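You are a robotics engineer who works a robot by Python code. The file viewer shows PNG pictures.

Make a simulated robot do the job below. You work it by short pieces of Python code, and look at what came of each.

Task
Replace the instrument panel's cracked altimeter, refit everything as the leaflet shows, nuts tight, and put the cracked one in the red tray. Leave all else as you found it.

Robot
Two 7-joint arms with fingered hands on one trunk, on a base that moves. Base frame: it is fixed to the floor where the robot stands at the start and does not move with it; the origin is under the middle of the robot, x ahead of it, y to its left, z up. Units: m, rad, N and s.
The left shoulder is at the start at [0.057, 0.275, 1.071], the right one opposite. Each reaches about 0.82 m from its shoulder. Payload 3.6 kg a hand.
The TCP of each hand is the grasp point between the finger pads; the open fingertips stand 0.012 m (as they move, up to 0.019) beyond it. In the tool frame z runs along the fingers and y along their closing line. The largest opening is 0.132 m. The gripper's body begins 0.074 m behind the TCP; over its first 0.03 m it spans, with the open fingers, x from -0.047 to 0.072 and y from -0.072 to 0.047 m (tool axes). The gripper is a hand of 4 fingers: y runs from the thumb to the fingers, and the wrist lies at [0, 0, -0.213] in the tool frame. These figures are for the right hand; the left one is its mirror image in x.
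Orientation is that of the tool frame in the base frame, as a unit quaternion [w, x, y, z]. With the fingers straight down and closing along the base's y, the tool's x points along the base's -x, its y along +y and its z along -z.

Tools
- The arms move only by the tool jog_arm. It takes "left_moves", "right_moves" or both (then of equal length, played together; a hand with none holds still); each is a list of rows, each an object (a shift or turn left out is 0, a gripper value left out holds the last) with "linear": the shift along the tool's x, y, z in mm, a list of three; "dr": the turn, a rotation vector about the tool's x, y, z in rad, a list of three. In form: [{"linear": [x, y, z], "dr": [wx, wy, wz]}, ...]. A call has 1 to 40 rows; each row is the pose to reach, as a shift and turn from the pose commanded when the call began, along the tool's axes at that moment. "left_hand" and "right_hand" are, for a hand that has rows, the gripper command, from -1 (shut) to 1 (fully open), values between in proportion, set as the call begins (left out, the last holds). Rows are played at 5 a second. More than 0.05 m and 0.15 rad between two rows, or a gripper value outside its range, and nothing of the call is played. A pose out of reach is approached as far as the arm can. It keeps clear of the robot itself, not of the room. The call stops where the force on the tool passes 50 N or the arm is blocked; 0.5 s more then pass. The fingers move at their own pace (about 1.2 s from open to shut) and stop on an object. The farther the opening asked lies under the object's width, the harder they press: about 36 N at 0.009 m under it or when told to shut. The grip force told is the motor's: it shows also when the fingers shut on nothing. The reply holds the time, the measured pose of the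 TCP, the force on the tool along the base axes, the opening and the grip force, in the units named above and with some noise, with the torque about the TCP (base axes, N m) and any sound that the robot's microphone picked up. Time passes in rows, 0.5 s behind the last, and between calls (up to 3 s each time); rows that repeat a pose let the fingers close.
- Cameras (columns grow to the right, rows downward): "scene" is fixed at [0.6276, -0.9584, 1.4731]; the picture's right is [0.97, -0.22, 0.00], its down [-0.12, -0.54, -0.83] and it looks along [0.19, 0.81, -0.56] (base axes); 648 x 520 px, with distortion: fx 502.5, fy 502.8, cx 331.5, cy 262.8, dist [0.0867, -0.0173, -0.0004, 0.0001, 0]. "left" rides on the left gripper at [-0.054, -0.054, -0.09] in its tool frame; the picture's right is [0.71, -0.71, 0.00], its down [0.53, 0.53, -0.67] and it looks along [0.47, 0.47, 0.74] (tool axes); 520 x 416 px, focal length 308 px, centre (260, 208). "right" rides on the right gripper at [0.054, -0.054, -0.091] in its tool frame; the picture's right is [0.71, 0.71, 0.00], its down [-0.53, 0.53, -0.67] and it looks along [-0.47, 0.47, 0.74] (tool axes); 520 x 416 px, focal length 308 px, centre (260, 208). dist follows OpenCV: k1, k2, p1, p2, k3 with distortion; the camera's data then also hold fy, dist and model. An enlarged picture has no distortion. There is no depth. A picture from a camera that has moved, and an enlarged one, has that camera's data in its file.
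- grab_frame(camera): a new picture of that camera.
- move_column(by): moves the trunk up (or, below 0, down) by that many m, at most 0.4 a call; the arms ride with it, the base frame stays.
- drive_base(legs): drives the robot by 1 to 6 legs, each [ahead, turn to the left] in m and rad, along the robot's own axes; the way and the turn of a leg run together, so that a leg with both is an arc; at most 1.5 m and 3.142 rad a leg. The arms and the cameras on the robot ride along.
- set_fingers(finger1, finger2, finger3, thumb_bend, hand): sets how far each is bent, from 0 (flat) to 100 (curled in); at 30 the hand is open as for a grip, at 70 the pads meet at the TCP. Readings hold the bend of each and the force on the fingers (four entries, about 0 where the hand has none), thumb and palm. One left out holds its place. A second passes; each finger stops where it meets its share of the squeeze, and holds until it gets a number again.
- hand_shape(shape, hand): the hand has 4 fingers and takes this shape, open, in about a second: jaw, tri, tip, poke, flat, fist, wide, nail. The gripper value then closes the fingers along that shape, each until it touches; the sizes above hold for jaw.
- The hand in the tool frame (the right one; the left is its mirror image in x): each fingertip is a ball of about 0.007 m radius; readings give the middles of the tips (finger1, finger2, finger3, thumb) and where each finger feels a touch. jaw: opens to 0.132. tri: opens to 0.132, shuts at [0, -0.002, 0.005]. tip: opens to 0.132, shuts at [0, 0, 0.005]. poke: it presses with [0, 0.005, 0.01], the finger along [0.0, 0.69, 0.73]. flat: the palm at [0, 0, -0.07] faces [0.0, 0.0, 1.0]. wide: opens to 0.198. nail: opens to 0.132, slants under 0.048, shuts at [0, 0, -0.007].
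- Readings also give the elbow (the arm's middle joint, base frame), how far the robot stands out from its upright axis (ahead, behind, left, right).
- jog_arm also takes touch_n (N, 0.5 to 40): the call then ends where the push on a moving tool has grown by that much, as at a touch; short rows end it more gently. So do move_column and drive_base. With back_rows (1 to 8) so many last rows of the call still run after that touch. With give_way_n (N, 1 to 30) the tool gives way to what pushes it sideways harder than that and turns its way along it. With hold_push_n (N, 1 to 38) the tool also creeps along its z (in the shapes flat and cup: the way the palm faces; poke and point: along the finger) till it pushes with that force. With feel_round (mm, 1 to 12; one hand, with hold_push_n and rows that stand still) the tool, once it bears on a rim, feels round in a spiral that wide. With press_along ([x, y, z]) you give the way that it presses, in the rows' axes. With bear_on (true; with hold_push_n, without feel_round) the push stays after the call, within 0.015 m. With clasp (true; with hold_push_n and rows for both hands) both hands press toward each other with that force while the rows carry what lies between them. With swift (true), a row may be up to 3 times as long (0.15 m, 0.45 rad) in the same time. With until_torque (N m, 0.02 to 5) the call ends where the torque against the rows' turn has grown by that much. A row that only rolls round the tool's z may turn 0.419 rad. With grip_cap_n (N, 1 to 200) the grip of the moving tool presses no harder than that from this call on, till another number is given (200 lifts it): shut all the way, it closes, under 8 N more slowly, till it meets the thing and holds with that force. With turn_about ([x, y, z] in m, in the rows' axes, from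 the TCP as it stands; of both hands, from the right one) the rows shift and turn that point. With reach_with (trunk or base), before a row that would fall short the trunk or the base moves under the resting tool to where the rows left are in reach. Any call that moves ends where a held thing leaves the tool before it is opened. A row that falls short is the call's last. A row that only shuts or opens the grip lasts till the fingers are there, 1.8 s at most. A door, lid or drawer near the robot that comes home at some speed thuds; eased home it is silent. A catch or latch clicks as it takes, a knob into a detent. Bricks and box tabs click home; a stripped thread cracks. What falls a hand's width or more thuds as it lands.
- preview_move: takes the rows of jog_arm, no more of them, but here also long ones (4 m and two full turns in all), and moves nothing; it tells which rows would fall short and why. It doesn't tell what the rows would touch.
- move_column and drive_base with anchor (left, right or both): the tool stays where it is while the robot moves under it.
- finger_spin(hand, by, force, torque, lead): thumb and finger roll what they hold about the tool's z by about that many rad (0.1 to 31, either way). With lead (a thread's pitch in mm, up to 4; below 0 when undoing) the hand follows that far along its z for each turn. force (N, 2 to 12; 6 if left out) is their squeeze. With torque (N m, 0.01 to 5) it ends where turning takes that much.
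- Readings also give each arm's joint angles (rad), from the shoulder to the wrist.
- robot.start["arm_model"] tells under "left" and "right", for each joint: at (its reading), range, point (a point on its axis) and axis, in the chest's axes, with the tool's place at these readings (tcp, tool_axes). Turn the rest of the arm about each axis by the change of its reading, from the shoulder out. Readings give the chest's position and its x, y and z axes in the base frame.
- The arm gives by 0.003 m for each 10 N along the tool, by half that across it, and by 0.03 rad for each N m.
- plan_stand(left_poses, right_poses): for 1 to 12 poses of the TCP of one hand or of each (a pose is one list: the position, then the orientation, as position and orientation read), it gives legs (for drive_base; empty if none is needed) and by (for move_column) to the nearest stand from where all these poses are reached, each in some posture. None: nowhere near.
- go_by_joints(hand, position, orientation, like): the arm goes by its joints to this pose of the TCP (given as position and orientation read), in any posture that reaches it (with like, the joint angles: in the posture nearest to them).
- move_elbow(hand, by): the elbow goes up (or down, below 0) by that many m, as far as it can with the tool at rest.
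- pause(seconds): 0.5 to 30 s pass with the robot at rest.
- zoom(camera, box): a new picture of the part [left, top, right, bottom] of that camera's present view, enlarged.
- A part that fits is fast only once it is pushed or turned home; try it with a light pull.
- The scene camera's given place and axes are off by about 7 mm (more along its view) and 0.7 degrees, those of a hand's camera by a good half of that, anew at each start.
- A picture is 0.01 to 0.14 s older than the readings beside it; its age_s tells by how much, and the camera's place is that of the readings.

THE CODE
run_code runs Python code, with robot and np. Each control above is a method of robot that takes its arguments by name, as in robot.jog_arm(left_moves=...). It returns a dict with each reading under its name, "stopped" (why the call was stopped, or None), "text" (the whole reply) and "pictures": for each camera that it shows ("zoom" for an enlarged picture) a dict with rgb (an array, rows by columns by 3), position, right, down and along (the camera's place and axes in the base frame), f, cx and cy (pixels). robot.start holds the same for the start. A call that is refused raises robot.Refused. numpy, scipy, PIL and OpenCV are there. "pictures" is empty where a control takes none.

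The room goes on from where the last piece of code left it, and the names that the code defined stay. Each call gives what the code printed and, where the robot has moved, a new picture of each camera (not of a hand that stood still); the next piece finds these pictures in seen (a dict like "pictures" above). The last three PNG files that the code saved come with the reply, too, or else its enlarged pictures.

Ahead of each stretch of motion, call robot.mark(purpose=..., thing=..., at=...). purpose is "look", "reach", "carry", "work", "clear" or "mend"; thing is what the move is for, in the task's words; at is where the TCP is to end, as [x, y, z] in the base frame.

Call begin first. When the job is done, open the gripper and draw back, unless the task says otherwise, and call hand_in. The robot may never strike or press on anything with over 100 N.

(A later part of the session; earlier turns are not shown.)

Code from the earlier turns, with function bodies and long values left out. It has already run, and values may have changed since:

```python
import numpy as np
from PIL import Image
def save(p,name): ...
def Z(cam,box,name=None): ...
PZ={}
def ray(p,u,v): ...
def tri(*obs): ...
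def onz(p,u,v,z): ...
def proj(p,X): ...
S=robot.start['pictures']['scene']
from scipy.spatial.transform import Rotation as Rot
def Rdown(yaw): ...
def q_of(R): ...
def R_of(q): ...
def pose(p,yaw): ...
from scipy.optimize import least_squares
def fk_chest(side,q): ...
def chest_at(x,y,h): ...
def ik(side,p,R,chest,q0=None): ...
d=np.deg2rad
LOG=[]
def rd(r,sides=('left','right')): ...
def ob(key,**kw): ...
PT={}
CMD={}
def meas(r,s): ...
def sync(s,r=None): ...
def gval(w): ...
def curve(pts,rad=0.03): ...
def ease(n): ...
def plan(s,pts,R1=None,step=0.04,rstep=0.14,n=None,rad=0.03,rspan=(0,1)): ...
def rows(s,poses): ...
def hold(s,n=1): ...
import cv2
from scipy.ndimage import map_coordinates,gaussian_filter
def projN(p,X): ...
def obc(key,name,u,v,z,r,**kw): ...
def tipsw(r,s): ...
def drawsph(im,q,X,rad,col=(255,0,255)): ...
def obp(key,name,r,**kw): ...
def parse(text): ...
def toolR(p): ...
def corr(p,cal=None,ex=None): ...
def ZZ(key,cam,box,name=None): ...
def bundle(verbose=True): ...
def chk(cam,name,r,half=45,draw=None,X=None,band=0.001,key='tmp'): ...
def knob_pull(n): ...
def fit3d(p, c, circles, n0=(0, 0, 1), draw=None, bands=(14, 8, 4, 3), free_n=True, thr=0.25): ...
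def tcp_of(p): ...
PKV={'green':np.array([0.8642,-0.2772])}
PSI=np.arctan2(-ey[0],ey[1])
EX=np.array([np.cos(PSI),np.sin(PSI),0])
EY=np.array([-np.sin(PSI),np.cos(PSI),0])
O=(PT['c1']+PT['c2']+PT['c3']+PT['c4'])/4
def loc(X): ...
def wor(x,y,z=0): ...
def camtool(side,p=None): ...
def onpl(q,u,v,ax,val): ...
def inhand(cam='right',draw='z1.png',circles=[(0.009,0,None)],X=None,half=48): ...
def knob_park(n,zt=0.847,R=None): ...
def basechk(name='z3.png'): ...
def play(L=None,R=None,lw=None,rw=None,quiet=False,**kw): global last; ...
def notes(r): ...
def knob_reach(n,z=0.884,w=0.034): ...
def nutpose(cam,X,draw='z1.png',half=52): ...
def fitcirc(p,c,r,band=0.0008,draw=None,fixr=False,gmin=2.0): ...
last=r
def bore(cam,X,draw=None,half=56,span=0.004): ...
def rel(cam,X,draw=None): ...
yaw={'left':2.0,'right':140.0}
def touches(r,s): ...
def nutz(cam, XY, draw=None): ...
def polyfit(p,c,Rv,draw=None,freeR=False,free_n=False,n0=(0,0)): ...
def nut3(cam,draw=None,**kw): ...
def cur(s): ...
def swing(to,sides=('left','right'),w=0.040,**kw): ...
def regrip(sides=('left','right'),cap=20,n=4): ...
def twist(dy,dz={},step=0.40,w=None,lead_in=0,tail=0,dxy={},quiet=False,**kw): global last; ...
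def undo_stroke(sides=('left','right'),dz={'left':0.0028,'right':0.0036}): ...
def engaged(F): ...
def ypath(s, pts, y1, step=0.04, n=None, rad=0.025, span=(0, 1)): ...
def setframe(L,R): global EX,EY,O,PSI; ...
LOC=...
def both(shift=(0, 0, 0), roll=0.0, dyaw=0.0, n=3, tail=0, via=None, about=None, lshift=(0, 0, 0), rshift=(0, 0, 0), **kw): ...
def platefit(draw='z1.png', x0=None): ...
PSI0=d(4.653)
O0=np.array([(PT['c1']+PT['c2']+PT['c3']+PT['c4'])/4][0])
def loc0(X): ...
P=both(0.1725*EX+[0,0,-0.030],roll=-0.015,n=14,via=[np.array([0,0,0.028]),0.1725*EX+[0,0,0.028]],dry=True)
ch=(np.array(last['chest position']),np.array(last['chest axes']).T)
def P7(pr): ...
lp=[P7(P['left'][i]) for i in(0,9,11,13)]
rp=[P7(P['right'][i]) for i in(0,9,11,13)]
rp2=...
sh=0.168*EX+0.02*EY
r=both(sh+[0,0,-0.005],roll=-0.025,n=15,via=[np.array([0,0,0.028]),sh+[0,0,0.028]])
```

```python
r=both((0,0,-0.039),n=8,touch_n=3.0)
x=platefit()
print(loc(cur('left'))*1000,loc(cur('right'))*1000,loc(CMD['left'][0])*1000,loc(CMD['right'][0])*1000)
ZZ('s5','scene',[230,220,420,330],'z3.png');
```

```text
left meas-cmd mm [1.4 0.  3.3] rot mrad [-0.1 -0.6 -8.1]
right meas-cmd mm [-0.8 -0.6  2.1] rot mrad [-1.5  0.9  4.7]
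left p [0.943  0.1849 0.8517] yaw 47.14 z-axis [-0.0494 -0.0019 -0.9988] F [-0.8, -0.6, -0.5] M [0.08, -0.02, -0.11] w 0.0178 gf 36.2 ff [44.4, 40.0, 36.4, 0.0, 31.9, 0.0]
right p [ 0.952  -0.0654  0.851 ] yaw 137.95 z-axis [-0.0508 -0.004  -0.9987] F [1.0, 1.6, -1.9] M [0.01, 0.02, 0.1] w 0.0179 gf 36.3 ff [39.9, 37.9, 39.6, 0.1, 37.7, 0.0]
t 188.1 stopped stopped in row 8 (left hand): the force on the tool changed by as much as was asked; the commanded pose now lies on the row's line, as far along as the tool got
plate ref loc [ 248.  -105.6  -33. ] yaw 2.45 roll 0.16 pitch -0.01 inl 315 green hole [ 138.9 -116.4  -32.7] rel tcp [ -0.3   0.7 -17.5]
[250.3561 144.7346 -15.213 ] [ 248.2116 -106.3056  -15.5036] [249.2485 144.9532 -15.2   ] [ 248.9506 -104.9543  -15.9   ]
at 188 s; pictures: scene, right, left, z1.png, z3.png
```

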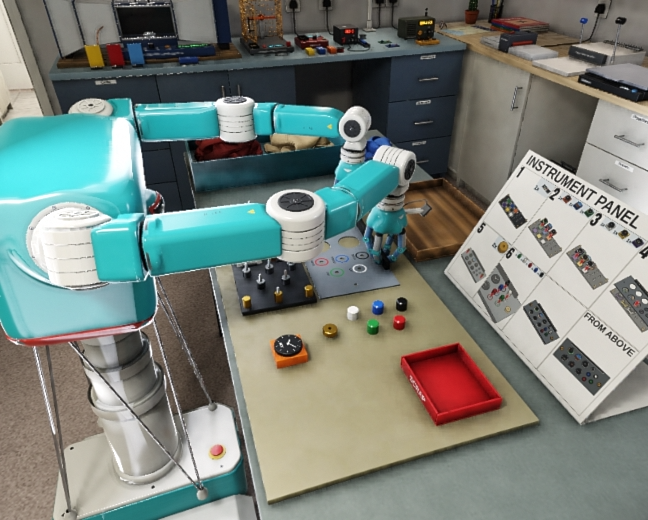

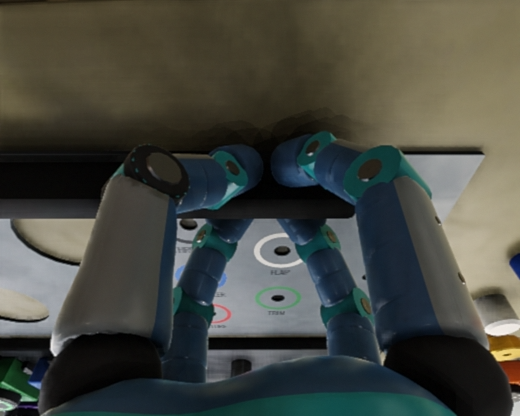

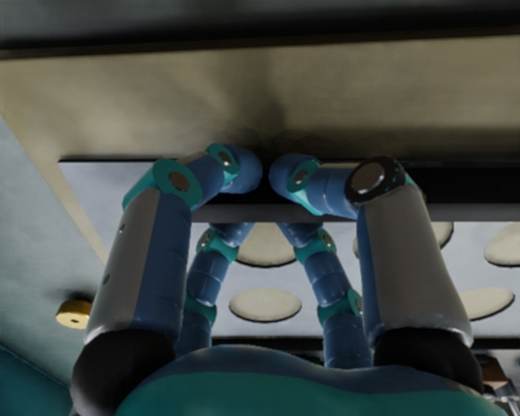

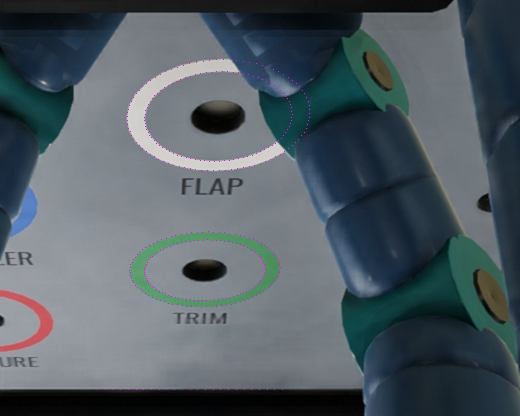

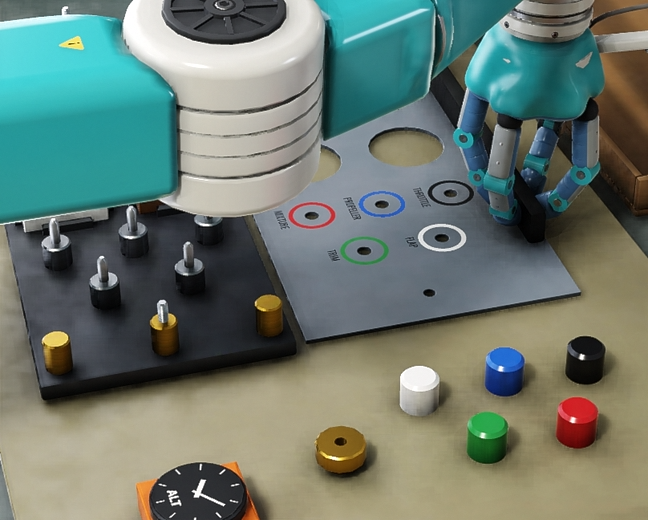

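```python
CPARK={s:CMD[s] for s in CMD};MPARK={s:cur(s) for s in CMD}
A=wor(0.035,-0.025,0);ps=np.degrees(PSI)
robot.mark(purpose='reach',thing='cracked altimeter',at=[float(A[0]),float(A[1]),0.915])
pr=CMD['right'][0]
r=play(R=hold('right',2)+[(pr+[0,0,0.004],CMD['right'][1]),(pr+[0,0,0.018],CMD['right'][1]),(pr+[0,0,0.040],CMD['right'][1])]+
  (lambda: (CMD.__setitem__('right',(pr+[0,0,0.040],CMD['right'][1])),ypath('right',[(pr[0]-0.02,pr[1],0.93),(A[0],A[1],0.93),(A[0],A[1],0.915)],180+ps,n=9),CMD.__setitem__('right',CPARK['right']))[1])(),rw=0.066)
yaw['right']=180+ps
print(r['right_fingertips'],last['left_wrist_force'],last['left_position'])
ZZ('ra1','right',[150,40,390,232],'z1.png');ZZ('s6','scene',[215,190,335,320],'z3.png');
```

```text
right meas-cmd mm [-2.3 -3.1  0.1] rot mrad [ 0.1 -4.  -0.3]
right p [0.7331 0.0021 0.9151] yaw -177.36 z-axis [ 0.004   0.0001 -1.    ] F [0.6, 0.9, -0.1] M [0.0, 0.0, 0.02] w 0.0651 gf 0.1 ff [0.0, 0.0, 0.0, 0.1, 0.0, 0.1]
t 192.4 stopped None
[[0.0388, -0.0005, 0.0055], [0.0001, 0.0388, 0.0047], [-0.0405, -0.0003, 0.0055], [0.0005, -0.0394, 0.0053]] [-1.1, 0.3, -0.3] [0.9431, 0.1852, 0.8516]
at 192 s; pictures: scene, right, z1.png, z3.png
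```

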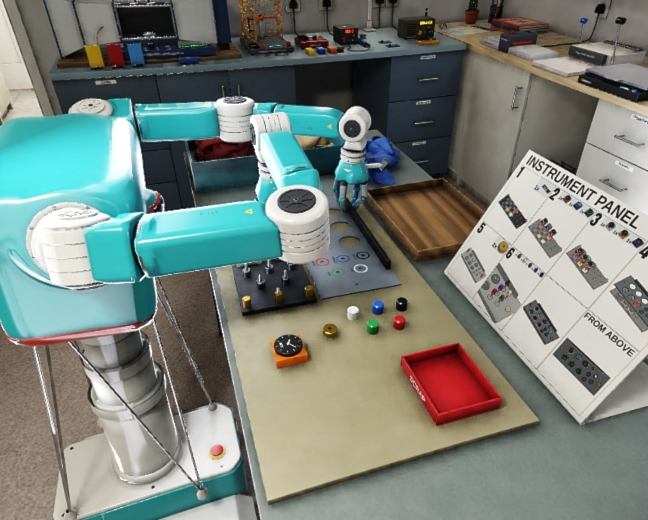

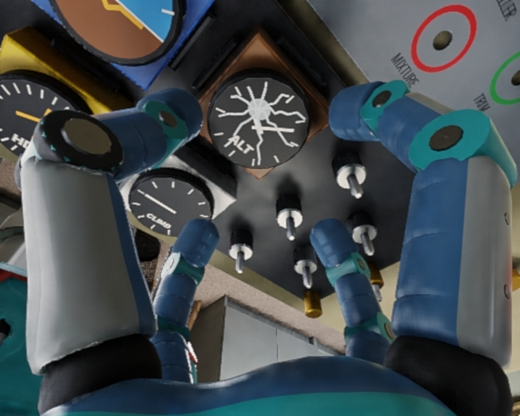

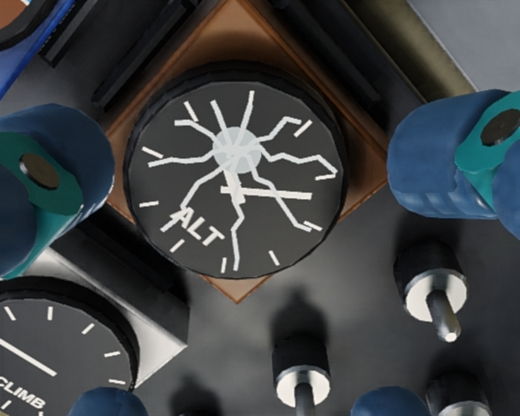

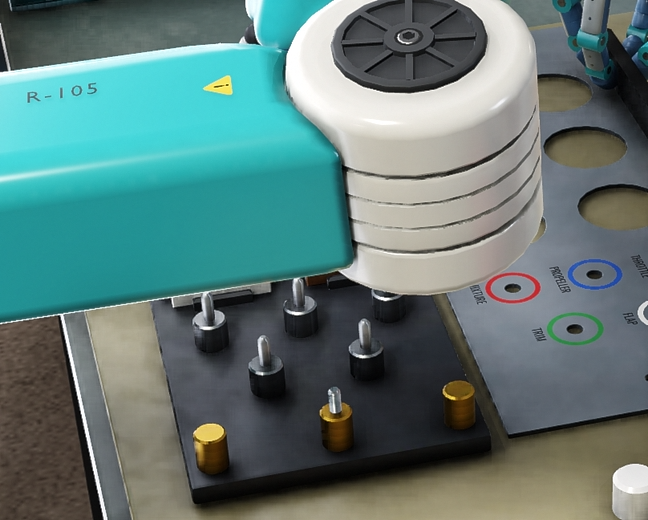

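```python
def ortho(p,z,c,half=0.05,N=800,gain=1.0,grid=0.01,gam=0.7):
    # top view in panel axes: up = +x', left = +y'
    q=corr(p);a=np.linspace(half,-half,N);Xs,Ys=np.meshgrid(a,a,indexing='ij')
    P=O+(c[0]+Xs)[...,None]*EX+(c[1]+Ys)[...,None]*EY;P[...,2]=z
    uv=projN(q,P).astype(np.float32);im=cv2.remap(p['rgb'],uv[...,0],uv[...,1],cv2.INTER_CUBIC)
    im=np.clip(255*(im/255.*gain)**gam,0,255).astype(np.uint8)
    if grid:
        for k in np.arange(np.ceil((c[0]-half)/grid),(c[0]+half)/grid):
            i=int(round((c[0]+half-k*grid)/(2*half)*(N-1)));cv2.line(im,(0,i),(12,i),(255,255,0),1);cv2.putText(im,'%d'%round(k*grid*1000),(14,i+4),0,0.4,(255,255,0))
        for k in np.arange(np.ceil((c[1]-half)/grid),(c[1]+half)/grid):
            j=int(round((c[1]+half-k*grid)/(2*half)*(N-1)));cv2.line(im,(j,0),(j,12),(255,255,0),1);cv2.putText(im,'%d'%round(k*grid*1000),(j-10,24),0,0.4,(255,255,0))
    return im
ZZ('ra2','right',[165,0,365,190])
Image.fromarray(ortho(PZ['ra2'],0.864,(0.035,-0.025))).save('z1.png')
Image.fromarray(np.clip(255*(PZ['ra2']['rgb']/255.)**0.55,0,255).astype(np.uint8)).resize((1040,832),Image.BICUBIC).save('z2.png')
print(fitcirc(PZ['ra2'],wor(0.035,-0.025,0.006),0.0245,band=0.0015,draw='z3.png'))
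for uv in[(186,373),(505,303),(421,95),(114,161)]:print(onz(corr(PZ['sC']),*uv,0.851))
for z in(0.858,0.860,0.862):print(z,fitcirc(PZ['sC'],[0.702,-0.304,z],0.0245,band=0.002))
```

```text
(array([0.7354, 0.0075, 0.8729]), np.float64(0.02406309476473052), np.int64(41))
[ 0.6777 -0.3307  0.851 ]
[ 0.7313 -0.3271  0.851 ]
[ 0.7268 -0.2739  0.851 ]
[ 0.6729 -0.2781  0.851 ]
0.858 (array([ 0.7022, -0.302 ,  0.858 ]), np.float64(0.024801538341616143), np.int64(70))
0.86 (array([ 0.7019, -0.3041,  0.86  ]), np.float64(0.024712988000614337), np.int64(70))
0.862 (array([ 0.7015, -0.3049,  0.862 ]), np.float64(0.023482662271204113), np.int64(79))
at 192 s; pictures: z1.png, z2.png, z3.png
```

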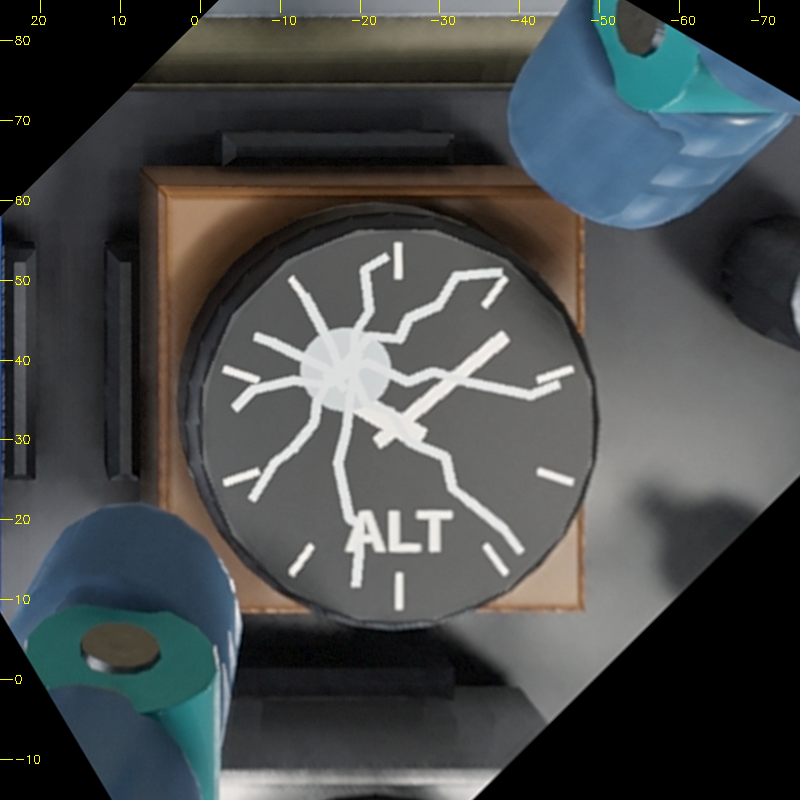

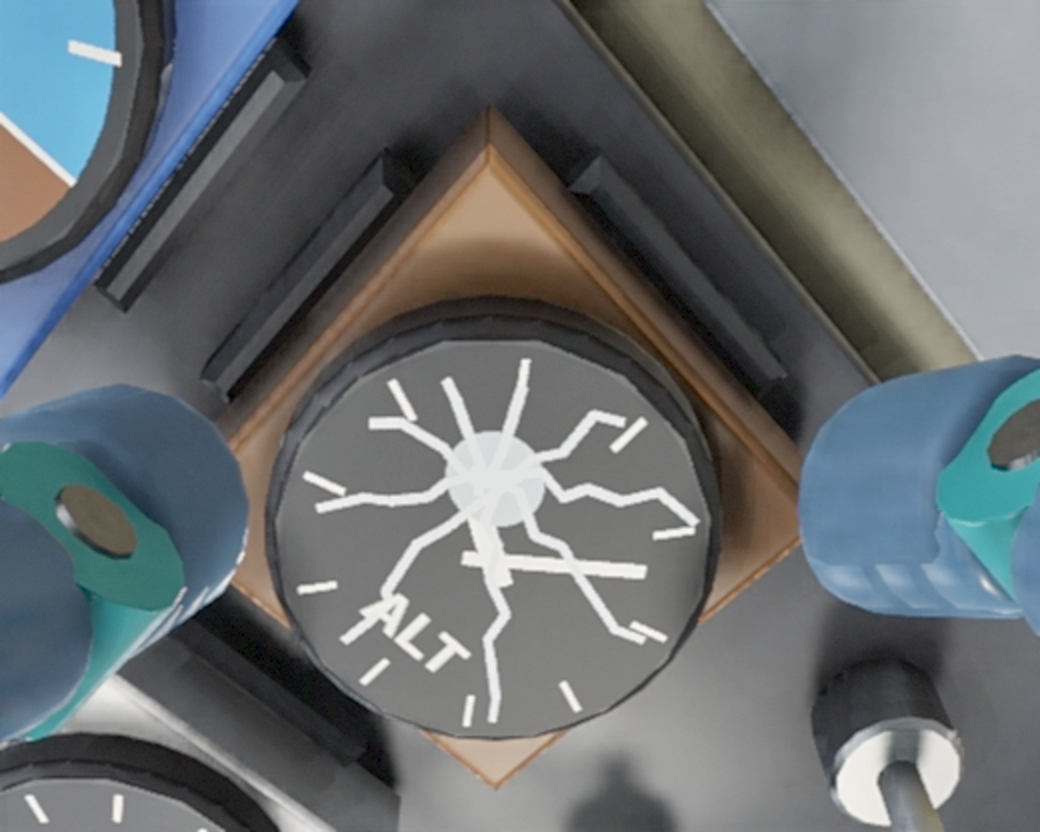

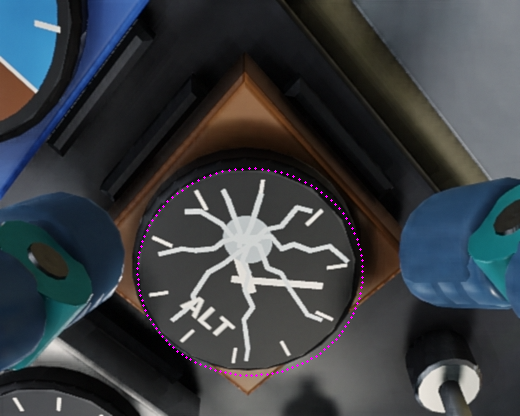

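```python
RT=0.0194
def dialfit(p,c,yw,draw=None,free_tilt=False,zs=0.002,search=0.004):
    q=corr(p);g=gaussian_filter(p['rgb'].astype(float).min(2),0.7);an=np.radians(np.arange(10)*36)
    M=np.c_[np.cos(an),np.sin(an),0*an];Tn=np.c_[-np.sin(an),np.cos(an),0*an]
    def Rm(x):return (Rot.from_euler('x',x[4])*Rot.from_euler('y',x[5])*Rot.from_euler('z',x[3])).as_matrix()
    def samp(x,P):
        uv=projN(q,x[:3]+P@Rm(x).T);return map_coordinates(g,[uv[...,1],uv[...,0]],order=1,mode='nearest')
    rr=np.array([-0.001,0,0.001])[None,:,None]
    C=M[:,None]*(RT+rr)
    def score(x):
        v=samp(x,C).mean(1)-0.5*(samp(x,C+Tn[:,None]*0.0016).mean(1)+samp(x,C-Tn[:,None]*0.0016).mean(1));return np.clip(v,0,80).sum()
    best=(-1,None)
    for dx in np.arange(-search,search+1e-6,0.0005):
        for dy in np.arange(-search,search+1e-6,0.0005):
            for dw in(-0.04,-0.02,0,0.02,0.04):
                x=np.r_[c[0]+dx,c[1]+dy,c[2],yw+dw,0,0];s=score(x)
                if s>best[0]:best=(s,x)
    x=best[1];z0=c[2]
    a,b=np.meshgrid(np.linspace(-0.0033,0.0033,45),np.linspace(-0.0014,0.0014,19),indexing='ij')
    for it in range(4):
        E=[];idx=[]
        for i in range(10):
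            P=M[i]*(RT+a[...,None])+Tn[i]*b[...,None];V=samp(x,P);lo,hi=np.percentile(V,20),np.percentile(V,97)
            if hi-lo<35:continue
            w=np.clip((V-lo)/(hi-lo),0,1);w[w<0.25]=0;area=w.sum()*0.15*0.156
            if not 2.8<area<6.5:continue
            E.append(projN(q,x[:3]+((P*w[...,None]).sum((0,1))/w.sum())@Rm(x).T));idx.append(i)
        E=np.array(E)
        s=least_squares(lambda y:np.r_[(projN(q,y[:3]+RT*M[idx]@Rm(y).T)-E).ravel(),(y[2]-z0)/zs*0.5,y[4:]*(3 if free_tilt else 1000)],x,loss='cauchy',f_scale=0.6,x_scale=[.001,.001,.001,.01,.01,.01]);x=s.x
    if draw:
        im=p['rgb'].copy()
        for u,v in projN(q,x[:3]+RT*M@Rm(x).T):cv2.circle(im,(int(round(u)),int(round(v))),2,(255,0,255),-1)
        sq=np.array([[1,1],[1,-1],[-1,-1],[-1,1]])*0.02675
        for u,v in projN(q,x[:3]+np.c_[sq,np.full(4,-0.009)]@Rm(x).T):cv2.circle(im,(int(round(u)),int(round(v))),2,(0,255,0),-1)
        Image.fromarray(im).save(draw)
    res=np.abs(s.fun[:-3]).reshape(-1,2).max(1)
    print('dial',x[:3],'loc',(loc(x[:3])*1000).round(1),'yaw %.2f tilt %.2f %.2f'%tuple(np.degrees(x[3:])),'ticks',len(idx),'res',res.round(1))
    return x
def dial(c,yw,draw='z1.png',half=95,**kw):
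    g=robot.grab_frame(camera='right')['pictures']['right'];g['cam']='right';g['tcp']=meas(last,'right');u,v=proj(corr(g),c)
    u=np.clip(u,half*1.25,520-half*1.25);v=np.clip(v,half,416-half)
    p=ZZ('tmpD','right',[int(u-half*1.25),int(v-half),int(u+half*1.25),int(v+half)]);x=dialfit(p,np.array(c),yw,draw,**kw);t,R=tcp_of(p)
    print('   rel tcp mm',((x[:3]-t)*1000).round(1));return x,t
xA,t=dial(wor(0.0352,-0.0213,0.006),PSI)
xS=dialfit(PZ['sC'],np.array([0.702,-0.304,0.860]),d(4.6),'z2.png',zs=0.0002)
p=ZZ('rb1','right',[215,140,395,284],'z3.png')
for n in LOC:
    print(n,proj(corr(p),wor(*LOC[n],0.011)).round(0))
```

```text
dial [0.7352 0.0084 0.8724] loc [ 34.9 -21.8   5.5] yaw 2.75 tilt -0.00 0.00 ticks 10 res [0.8 3.7 4.  3.2 0.2 0.2 0.2 0.1 3.3 1.8]
   rel tcp mm [  2.3   6.3 -43.1]
dial [ 0.702  -0.3026  0.8601] loc [ -12.6 -330.9   -6.8] yaw 4.64 tilt 0.01 -0.00 ticks 10 res [1.6 1.1 1.3 0.9 1.4 1.3 1.  1.  0.8 1.5]
black [417. 168.]
blue [224. 291.]
red [ 72. 387.]
green [272. 429.]
white [452. 336.]
at 192 s; pictures: z1.png, z2.png, z3.png
```

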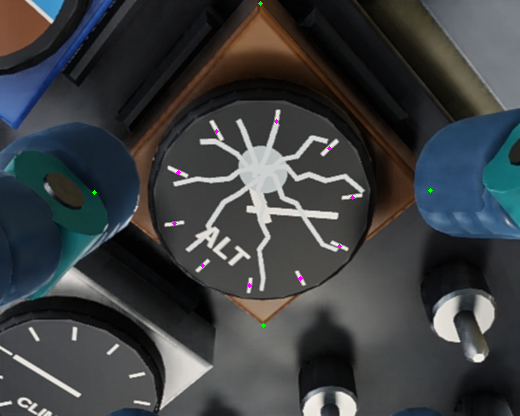

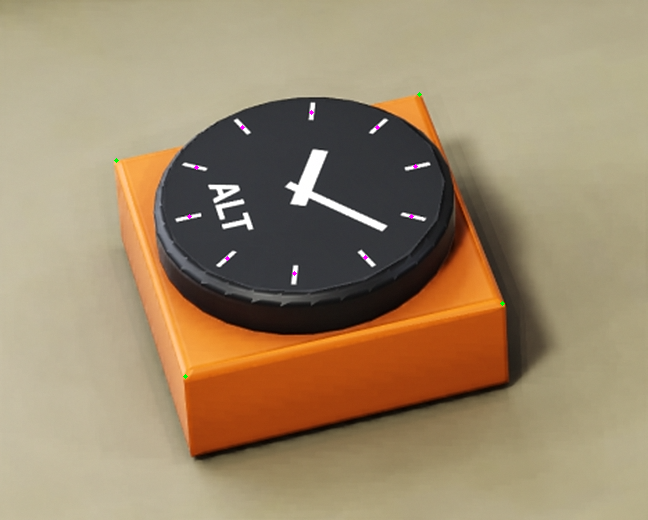

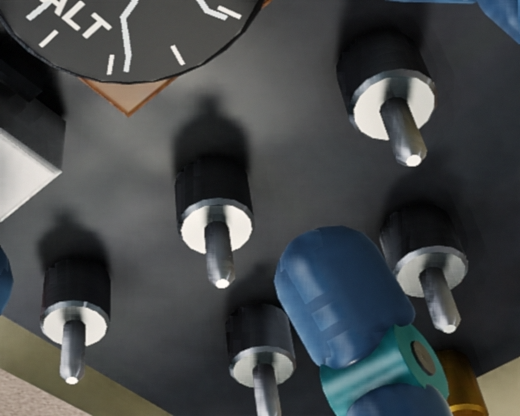

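```python
RT=0.0195;ALT=np.array([0.7352,0.0084,0.872])
robot.mark(purpose='reach',thing='cracked altimeter',at=[0.7352,0.0084,0.874])
dv=ALT+[0,0,0.016]-cur('right');p0=CMD['right'][0]
r=play(R=plan('right',[p0+[dv[0],dv[1],-0.012],p0+dv],n=5,rad=0.01),rw=0.056)
xA,t=dial(ALT,PSI);print(r['right_fingertips'])
```

```text
right meas-cmd mm [ 0.1 -2.6 -0.7] rot mrad [ 0.  -2.  -2.3]
right p [0.7379 0.0089 0.8868] yaw -177.48 z-axis [ 0.002  0.    -1.   ] F [0.2, 0.6, -0.1] M [-0.02, 0.03, 0.0] w 0.0566 gf 0.2 ff [0.0, 0.1, 0.0, 0.0, 0.1, 0.1]
t 193.9 stopped None
dial [0.7356 0.0084 0.871 ] loc [ 35.4 -21.8   4.1] yaw 2.88 tilt 0.00 0.00 ticks 9 res [0.2 4.2 4.4 3.9 0.1 0.2 0.2 0.3 2.5]
   rel tcp mm [ -2.2  -0.7 -15.7]
[[0.0349, -0.0005, 0.0056], [-0.0003, 0.0344, 0.0049], [-0.0356, -0.0009, 0.0054], [0.0004, -0.0351, 0.0053]]
at 194 s; pictures: scene, right, z1.png
```

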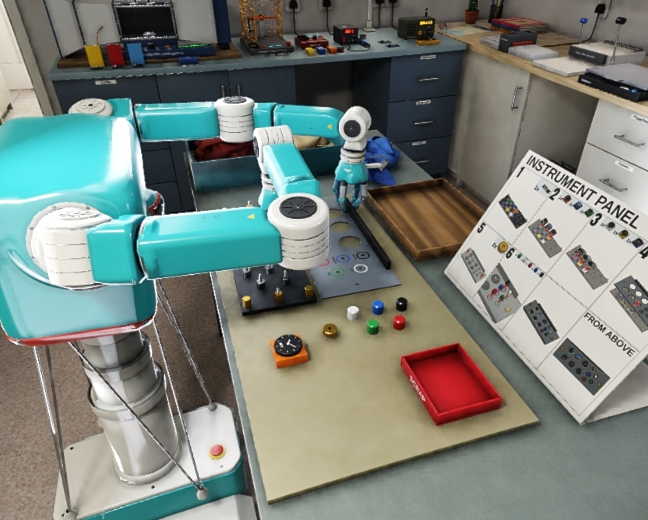

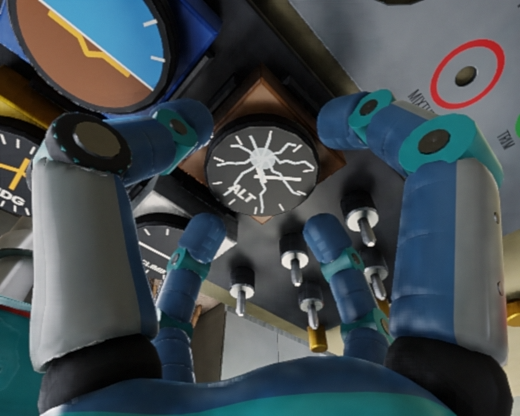

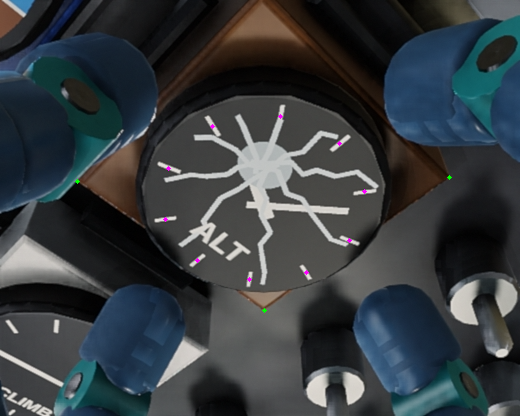

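```python
p0=CMD['right'][0];dz=0.8735-cur('right')[2]
r=play(R=[(p0+[-0.0012,-0.0007,-0.003],CMD['right'][1]),(p0+[-0.0018,-0.001,-0.007],CMD['right'][1]),(p0+[-0.0018,-0.001,-0.0105],CMD['right'][1]),(p0+[-0.0018,-0.001,dz],CMD['right'][1])],touch_n=3)
touches(r,'right');xA,t=dial(ALT,PSI)
```

```text
right meas-cmd mm [-1.9 -2.3 -0. ] rot mrad [ 0.1 -4.  -2.3]
right p [0.7341 0.0082 0.8742] yaw -177.48 z-axis [ 0.004   0.0001 -1.    ] F [0.5, 0.1, -0.5] M [-0.01, -0.02, -0.01] w 0.0566 gf 0.1 ff [0.0, 0.0, 0.0, 0.0, 0.0, 0.0]
t 195.9 stopped None
right touch None tips [[0.0349, -0.0005, 0.0056], [-0.0003, 0.0344, 0.0049], [-0.0356, -0.0009, 0.0054], [0.0004, -0.0351, 0.0053]]
dial [0.7347 0.0079 0.8721] loc [ 34.4 -22.3   5.2] yaw 2.81 tilt -0.00 0.00 ticks 10 res [0.4 4.5 4.7 4.3 0.2 0.1 0.1 0.1 4.2 2.1]
   rel tcp mm [ 0.2  0.3 -2.2]
at 196 s; pictures: scene, right, z1.png
```

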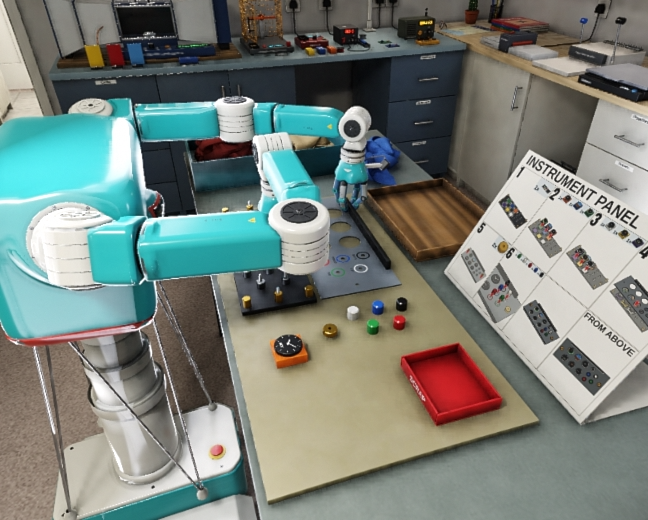

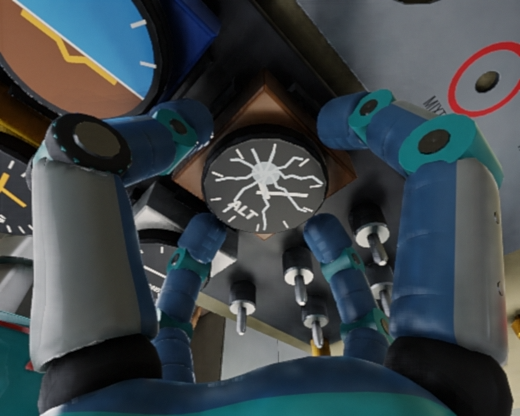

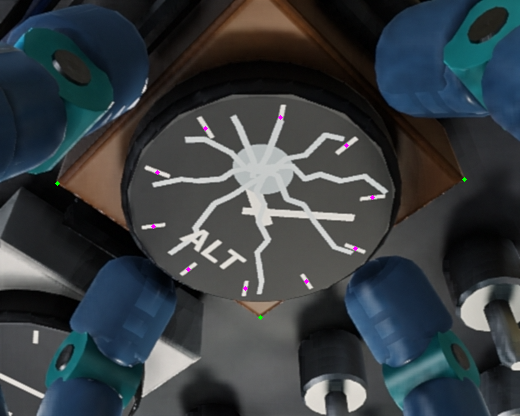

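```python
p0,R0=CMD['right']
r=play(R=[(p0+[0,0,-0.0012],R0)]*5,rw=0,grip_cap_n=20);touches(r,'right');xA,t=dial(ALT,PSI,draw=None)
ref=Z('scene',[225,245,330,325])
GA=(cur('right'),CMD['right'])
robot.mark(purpose='work',thing='cracked altimeter',at=[0.735,0.008,0.882])
p0,R0=CMD['right']
r=play(R=[(p0+[0,0,z],R0) for z in(0.002,0.004,0.006,0.008,0.008,0.008)],touch_n=12);touches(r,'right');print(r.get('right_mean force'))
xA,t=dial(ALT+[0,0,0.006],PSI,free_tilt=True,zs=0.005)
p=Z('scene',[225,245,330,325]);Image.fromarray(np.hstack([ref['rgb'],p['rgb']])).save('z2.png')
```

```text
right meas-cmd mm [ 1.5 -1.6 -0.2] rot mrad [-2.  -2.  -2.3]
right p [0.7375 0.0089 0.8728] yaw -177.48 z-axis [ 0.002 -0.002 -1.   ] F [-0.4, 0.1, -0.2] M [-0.02, 0.05, 0.0] w 0.0464 gf 20.0 ff [15.7, 17.1, 18.0, 0.1, 15.7, 0.0]
t 197.4 stopped None
right touch [[0.0245, 0.0013, 0.0056], [-0.0012, 0.0256, 0.0051], [-0.0257, 0.0009, 0.0054], [-0.0015, -0.0238, 0.0052]] tips [[0.0267, -0.0003, 0.0039], [0.0, 0.0298, 0.0042], [-0.0296, -0.0002, 0.0047], [-0.0006, -0.0275, 0.0042]]
dial [0.7364 0.0076 0.8721] loc [ 36.1 -22.6   5.2] yaw 2.57 tilt 0.00 0.00 ticks 10 res [0.4 4.5 4.9 4.  0.  0.1 0.2 0.2 4.1 2.2]
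   rel tcp mm [-0.4 -0.7 -0.8]
right meas-cmd mm [-0.3 -1.6 -0.8] rot mrad [ 0.1 -4.  -2.3]
right p [0.7357 0.0089 0.8802] yaw -177.48 z-axis [ 0.004   0.0001 -1.    ] F [0.4, -1.5, -0.9] M [-0.02, 0.0, 0.02] w 0.0464 gf 20.1 ff [15.7, 17.5, 18.0, 0.1, 15.6, 0.0]
t 199.2 stopped None
right touch [[0.0241, 0.0002, 0.005], [-0.0018, 0.0258, 0.0051], [-0.0261, 0.001, 0.0047], [-0.0014, -0.0241, 0.0055]] tips [[0.0267, -0.0003, 0.0039], [0.0, 0.0298, 0.0042], [-0.0296, -0.0002, 0.0047], [-0.0006, -0.0275, 0.0042]]
[0.06, -0.16, -0.94]
dial [0.7345 0.008  0.8793] loc [ 34.2 -22.2  12.4] yaw 2.31 tilt 0.34 0.36 ticks 10 res [0.1 4.5 4.7 3.3 0.6 0.1 0.1 0.2 3.8 2.7]
   rel tcp mm [-0.6 -0.9 -1.2]
at 199 s; pictures: scene, right, z1.png, z2.png
```

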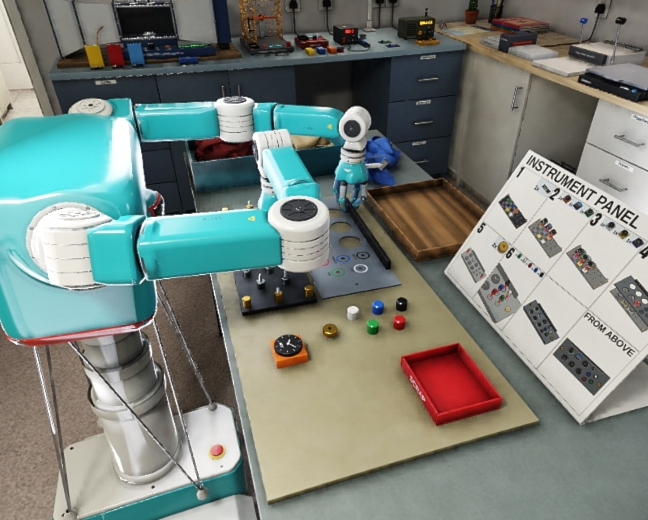

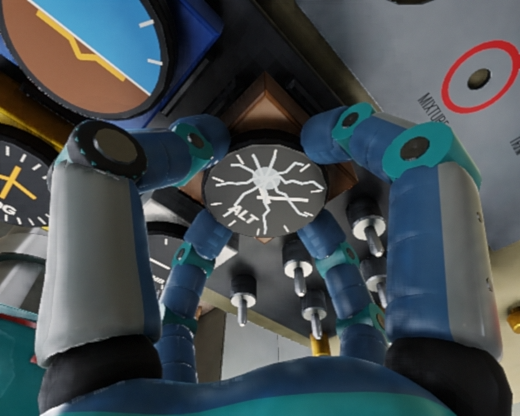

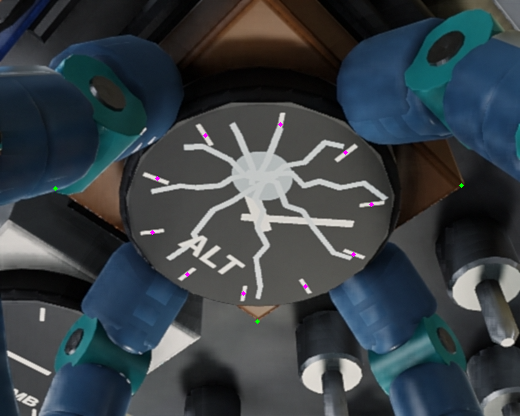

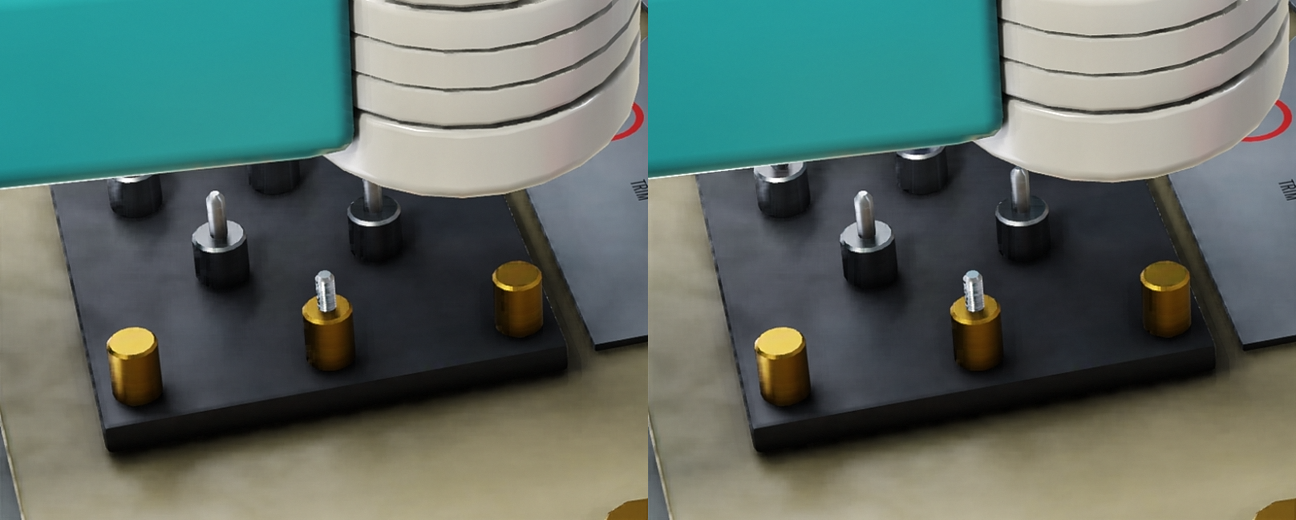

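```python
CP=(0.80,-0.385)
robot.mark(purpose='carry',thing='cracked altimeter',at=[CP[0],CP[1],0.861])
p0=CMD['right'][0]
r=play(R=ypath('right',[(p0[0],p0[1],0.935),(*CP,0.935),(*CP,0.869)],184.6,rad=0.035));yaw['right']=184.6
r=play(R=plan('right',[(*CP,0.856)],n=5),touch_n=2.5);touches(r,'right')
xC,t=dial(cur('right')+[0,0,-0.001],d(4.3),free_tilt=True)
```

```text
right meas-cmd mm [-1.5 -2.2  0.2] rot mrad [-1.8 -6.1 -2.2]
right p [ 0.7985 -0.3872  0.8692] yaw -175.53 z-axis [ 0.0061 -0.0018 -1.    ] F [0.3, -0.4, -0.9] M [-0.01, -0.01, 0.0] w 0.0463 gf 20.0 ff [13.8, 19.4, 19.6, 0.0, 15.6, 0.1]
t 203.4 stopped None
right meas-cmd mm [-0.7 -2.3  4.7] rot mrad [-1.8 -6.1 -2.2]
right p [ 0.7993 -0.3873  0.8607] yaw -175.53 z-axis [ 0.0061 -0.0018 -1.    ] F [0.0, 0.5, -0.7] M [0.01, 0.0, -0.02] w 0.0467 gf 20.0 ff [13.4, 19.7, 19.5, 0.0, 15.2, 0.0]
t 204.9 stopped stopped in row 5 (right hand): the force on the tool changed by as much as was asked; the commanded pose now lies on the row's line, as far along as the tool got
right touch [[0.0257, 0.0005, 0.0118], [-0.0009, 0.0257, 0.0035], [-0.0258, 0.0011, 0.0048], [-0.0009, -0.0237, 0.0041]] tips [[0.0267, -0.0003, 0.0039], [-0.0008, 0.0292, 0.0034], [-0.0288, -0.0002, 0.0038], [-0.0006, -0.0275, 0.0042]]
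dial [ 0.799  -0.3881  0.8598] loc [  80.3 -420.8   -7.1] yaw 4.51 tilt -0.20 0.60 ticks 10 res [0.2 4.  4.5 4.5 0.2 0.1 0.2 0.1 3.7 3. ]
   rel tcp mm [-0.1 -0.5 -1. ]
at 205 s; pictures: scene, right, z1.png
```

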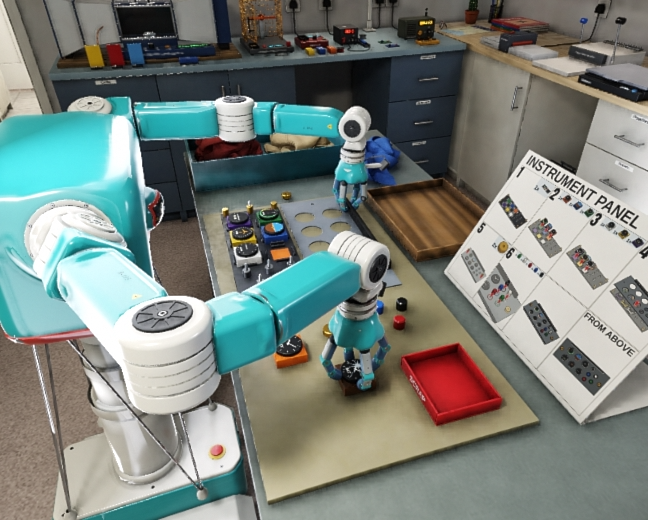

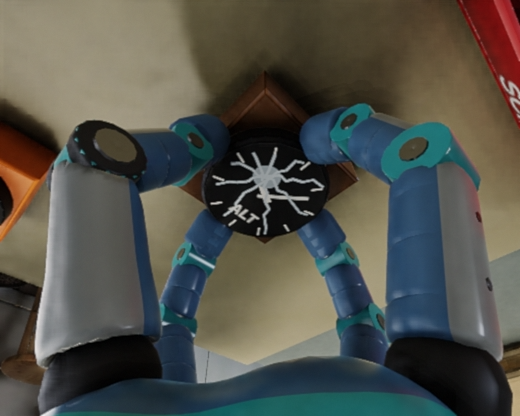

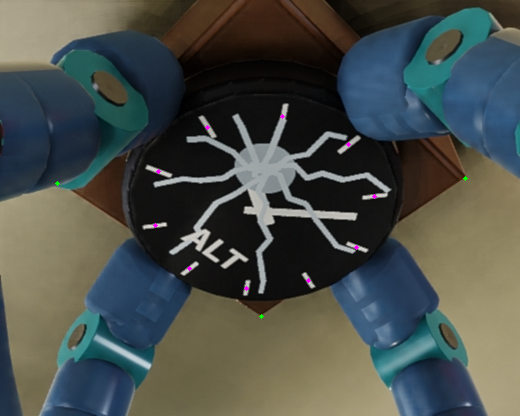

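```python
ZZ('s7','scene',[210,195,315,279],'z2.png');ZZ('s8','scene',[255,235,305,275],'z3.png')
CRK=xC[:3].copy()
SP=np.array([0.702,-0.3026,0.860])
robot.mark(purpose='reach',thing='spare altimeter',at=[0.702,-0.3026,0.8615])
p0=CMD['right'][0];e=np.array([0.001,0.002,0])
r=play(R=hold('right',2)+ypath('right',[(p0[0],p0[1],0.90),(*(SP+e)[:2],0.90),SP+e+[0,0,0.012]],184.7,rad=0.02),rw=0.060);yaw['right']=184.7
xS,t=dial(SP,d(4.6))
```

```text
right meas-cmd mm [-0.4 -1.4  0.3] rot mrad [-1.8 -6.1 -4. ]
right p [ 0.7026 -0.302   0.8723] yaw -175.53 z-axis [ 0.0061 -0.0018 -1.    ] F [-0.8, -0.3, -0.2] M [0.02, -0.02, -0.03] w 0.0606 gf 0.1 ff [0.0, 0.0, 0.0, 0.0, 0.0, 0.1]
t 208.1 stopped None
Traceback (most recent call last):
  File "code74", line 7, in <module>
    xS,t=dial(SP,d(4.6))
         ~~~~^^^^^^^^^^^
  File "code69", line 42, in dial
    p=ZZ('tmpD','right',[int(u-half*1.25),int(v-half),int(u+half*1.25),int(v+half)]);x=dialfit(p,np.array(c),yw,draw,**kw);t,R=tcp_of(p)
                                                                                       ~~~~~~~^^^^^^^^^^^^^^^^^^^^^^^^^^^^
  File "code69", line 29, in dialfit
    s=least_squares(lambda y:np.r_[(projN(q,y[:3]+RT*M[idx]@Rm(y).T)-E).ravel(),(y[2]-z0)/zs*0.5,y[4:]*(3 if free_tilt else 1000)],x,loss='cauchy',f_scale=0.6,x_scale=[.001,.001,.001,.01,.01,.01]);x=s.x
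  File "code69", line 29, in <lambda>
    s=least_squares(lambda y:np.r_[(projN(q,y[:3]+RT*M[idx]@Rm(y).T)-E).ravel(),(y[2]-z0)/zs*0.5,y[4:]*(3 if free_tilt else 1000)],x,loss='cauchy',f_scale=0.6,x_scale=[.001,.001,.001,.01,.01,.01]);x=s.x
                                    ~~~~~~~~~~~~~~~~~~~~~~~~~~~~~~~~^~
ValueError: operands could not be broadcast together with shapes (0,2) (0,)
at 208 s; pictures: scene, right, z2.png, z3.png
```

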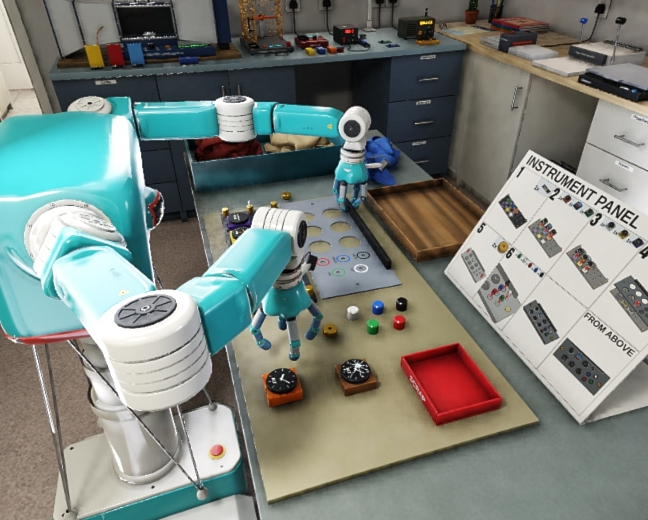

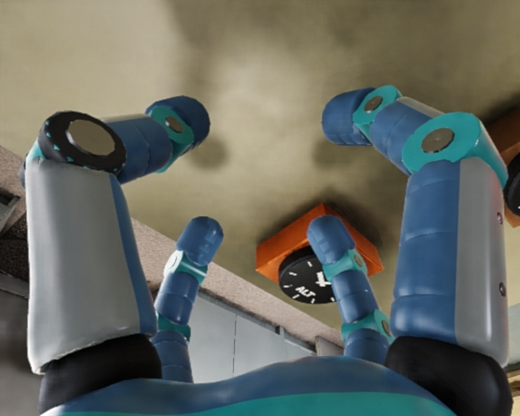

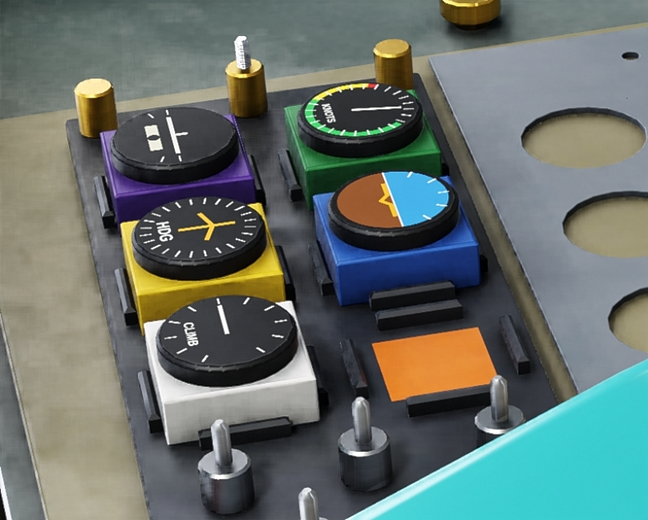

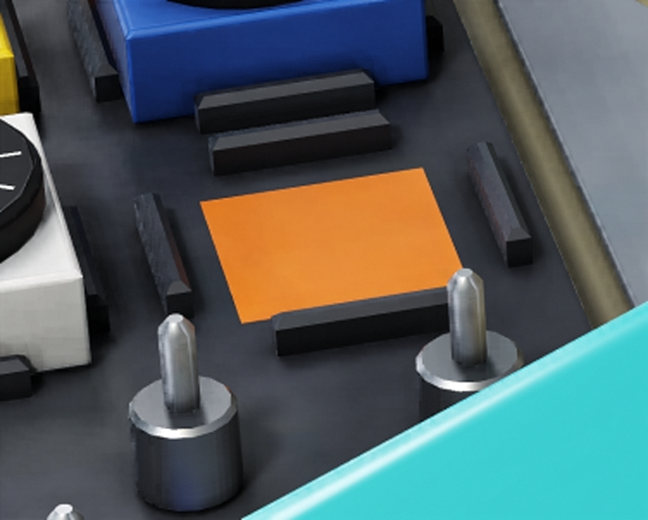

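```python
print(LOG[-1][-600:])
p=ZZ('s9','scene',[250,358,316,411],'z1.png')
c=onz(corr(p),324,215,0.860);print(c)
ZZ('s10','scene',[240,285,420,429],'z2.png');ZZ('ra3','right',[240,190,400,318],'z3.png');
```

```text
forces: [0.0, 0.0, 0.0, 0.0, 0.0, 0.1]
right_fingertips: [[0.0358, 0.0004, 0.0051], [-0.0002, 0.0376, 0.0055], [-0.0365, 0.0, 0.0048], [-0.0004, -0.0364, 0.0061]]
right_joint angles: [1.045, 1.621, -0.908, 2.344, -1.457, 1.477, -0.557]
right_elbow: [0.5415, -0.5423, 1.1097]
right joints allow a turn about the tool's z of: [3.491, -2.443]
trunk travel left (down, up): [-0.332, 0.344]
robot x, y, heading: [0.3379, 0.0107, 0.094]
stands out: [0.73, 0.26, 0.344, 0.643]
chest position: [0.3528, 0.0161, 1.0542]
chest axes: [[0.9928, 0.0934, -0.0746], [-0.0937, 0.9956, 0.0], [0.0743, 0.007, 0.9972]]
[ 0.6809 -0.3836  0.86  ]
at 208 s; pictures: z1.png, z2.png, z3.png
```

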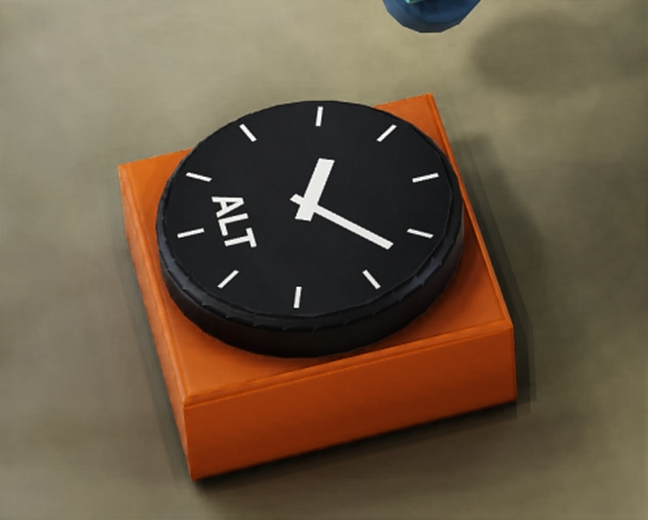

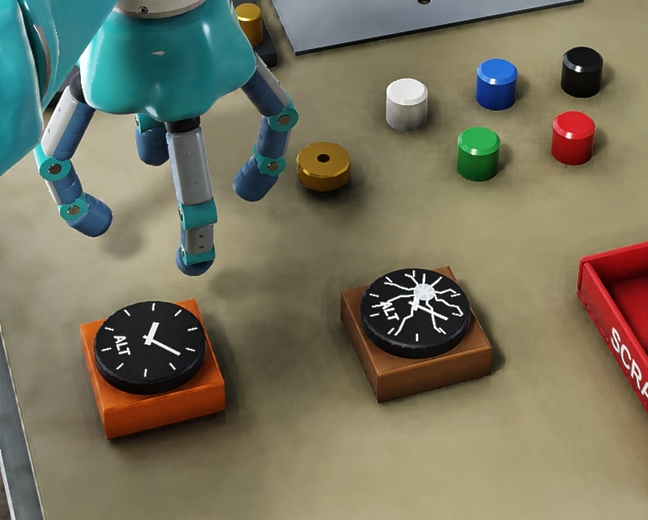

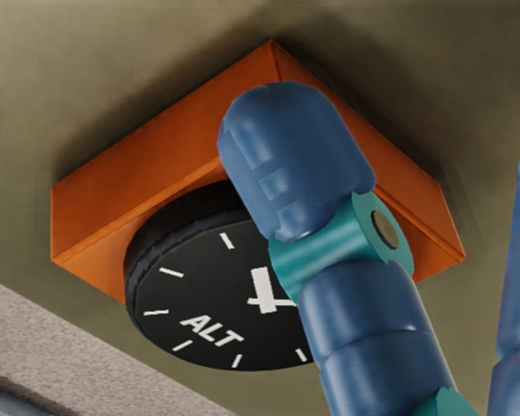

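```python
xS=dialfit(PZ['s9'],onz(corr(PZ['s9']),309,207,0.860),d(4.6),None,zs=0.0002)
SP=xS[:3].copy();SP[2]=0.860
robot.mark(purpose='mend',thing='spare altimeter',at=[float(SP[0]),float(SP[1]),0.872])
p0=CMD['right'][0];e=CMD['right'][0]-cur('right');e[2]=0
P=ypath('right',[(p0[0]-0.003,p0[1]-0.012,0.892),(*(SP+e)[:2],0.892),SP+e+[0,0,0.014]],180+np.degrees(xS[3]),rad=0.015,step=0.025)
print(robot.preview_move(right_moves=rows('right',P))['text'].split('\n')[0])
r=play(R=P);yaw['right']=180+np.degrees(xS[3])
xS,t=dial(SP,xS[3])
```

```text
dial [ 0.6788 -0.3809  0.8601] loc [ -39.5 -408.    -6.8] yaw 4.29 tilt 0.01 -0.00 ticks 10 res [0.9 0.8 0.9 0.7 0.7 0.7 0.7 0.7 0.4 0.8]
every row is in reach
right meas-cmd mm [ 0.5 -2.2  0. ] rot mrad [-3.8 -4.1 -4.9]
right p [ 0.68   -0.3817  0.874 ] yaw -175.99 z-axis [ 0.0041 -0.0039 -1.    ] F [-0.2, 0.5, -0.2] M [-0.01, 0.03, 0.0] w 0.0606 gf 0.0 ff [0.1, 0.0, 0.0, 0.0, 0.0, 0.0]
t 209.9 stopped None
dial [ 0.6794 -0.38    0.8599] loc [ -38.8 -407.2   -7. ] yaw 4.31 tilt 0.00 0.00 ticks 10 res [0.2 0.1 0.2 0.1 0.1 0.3 0.2 0.2 0.2 0.3]
   rel tcp mm [  0.2   2.2 -14.2]
at 210 s; pictures: scene, right, z1.png
```

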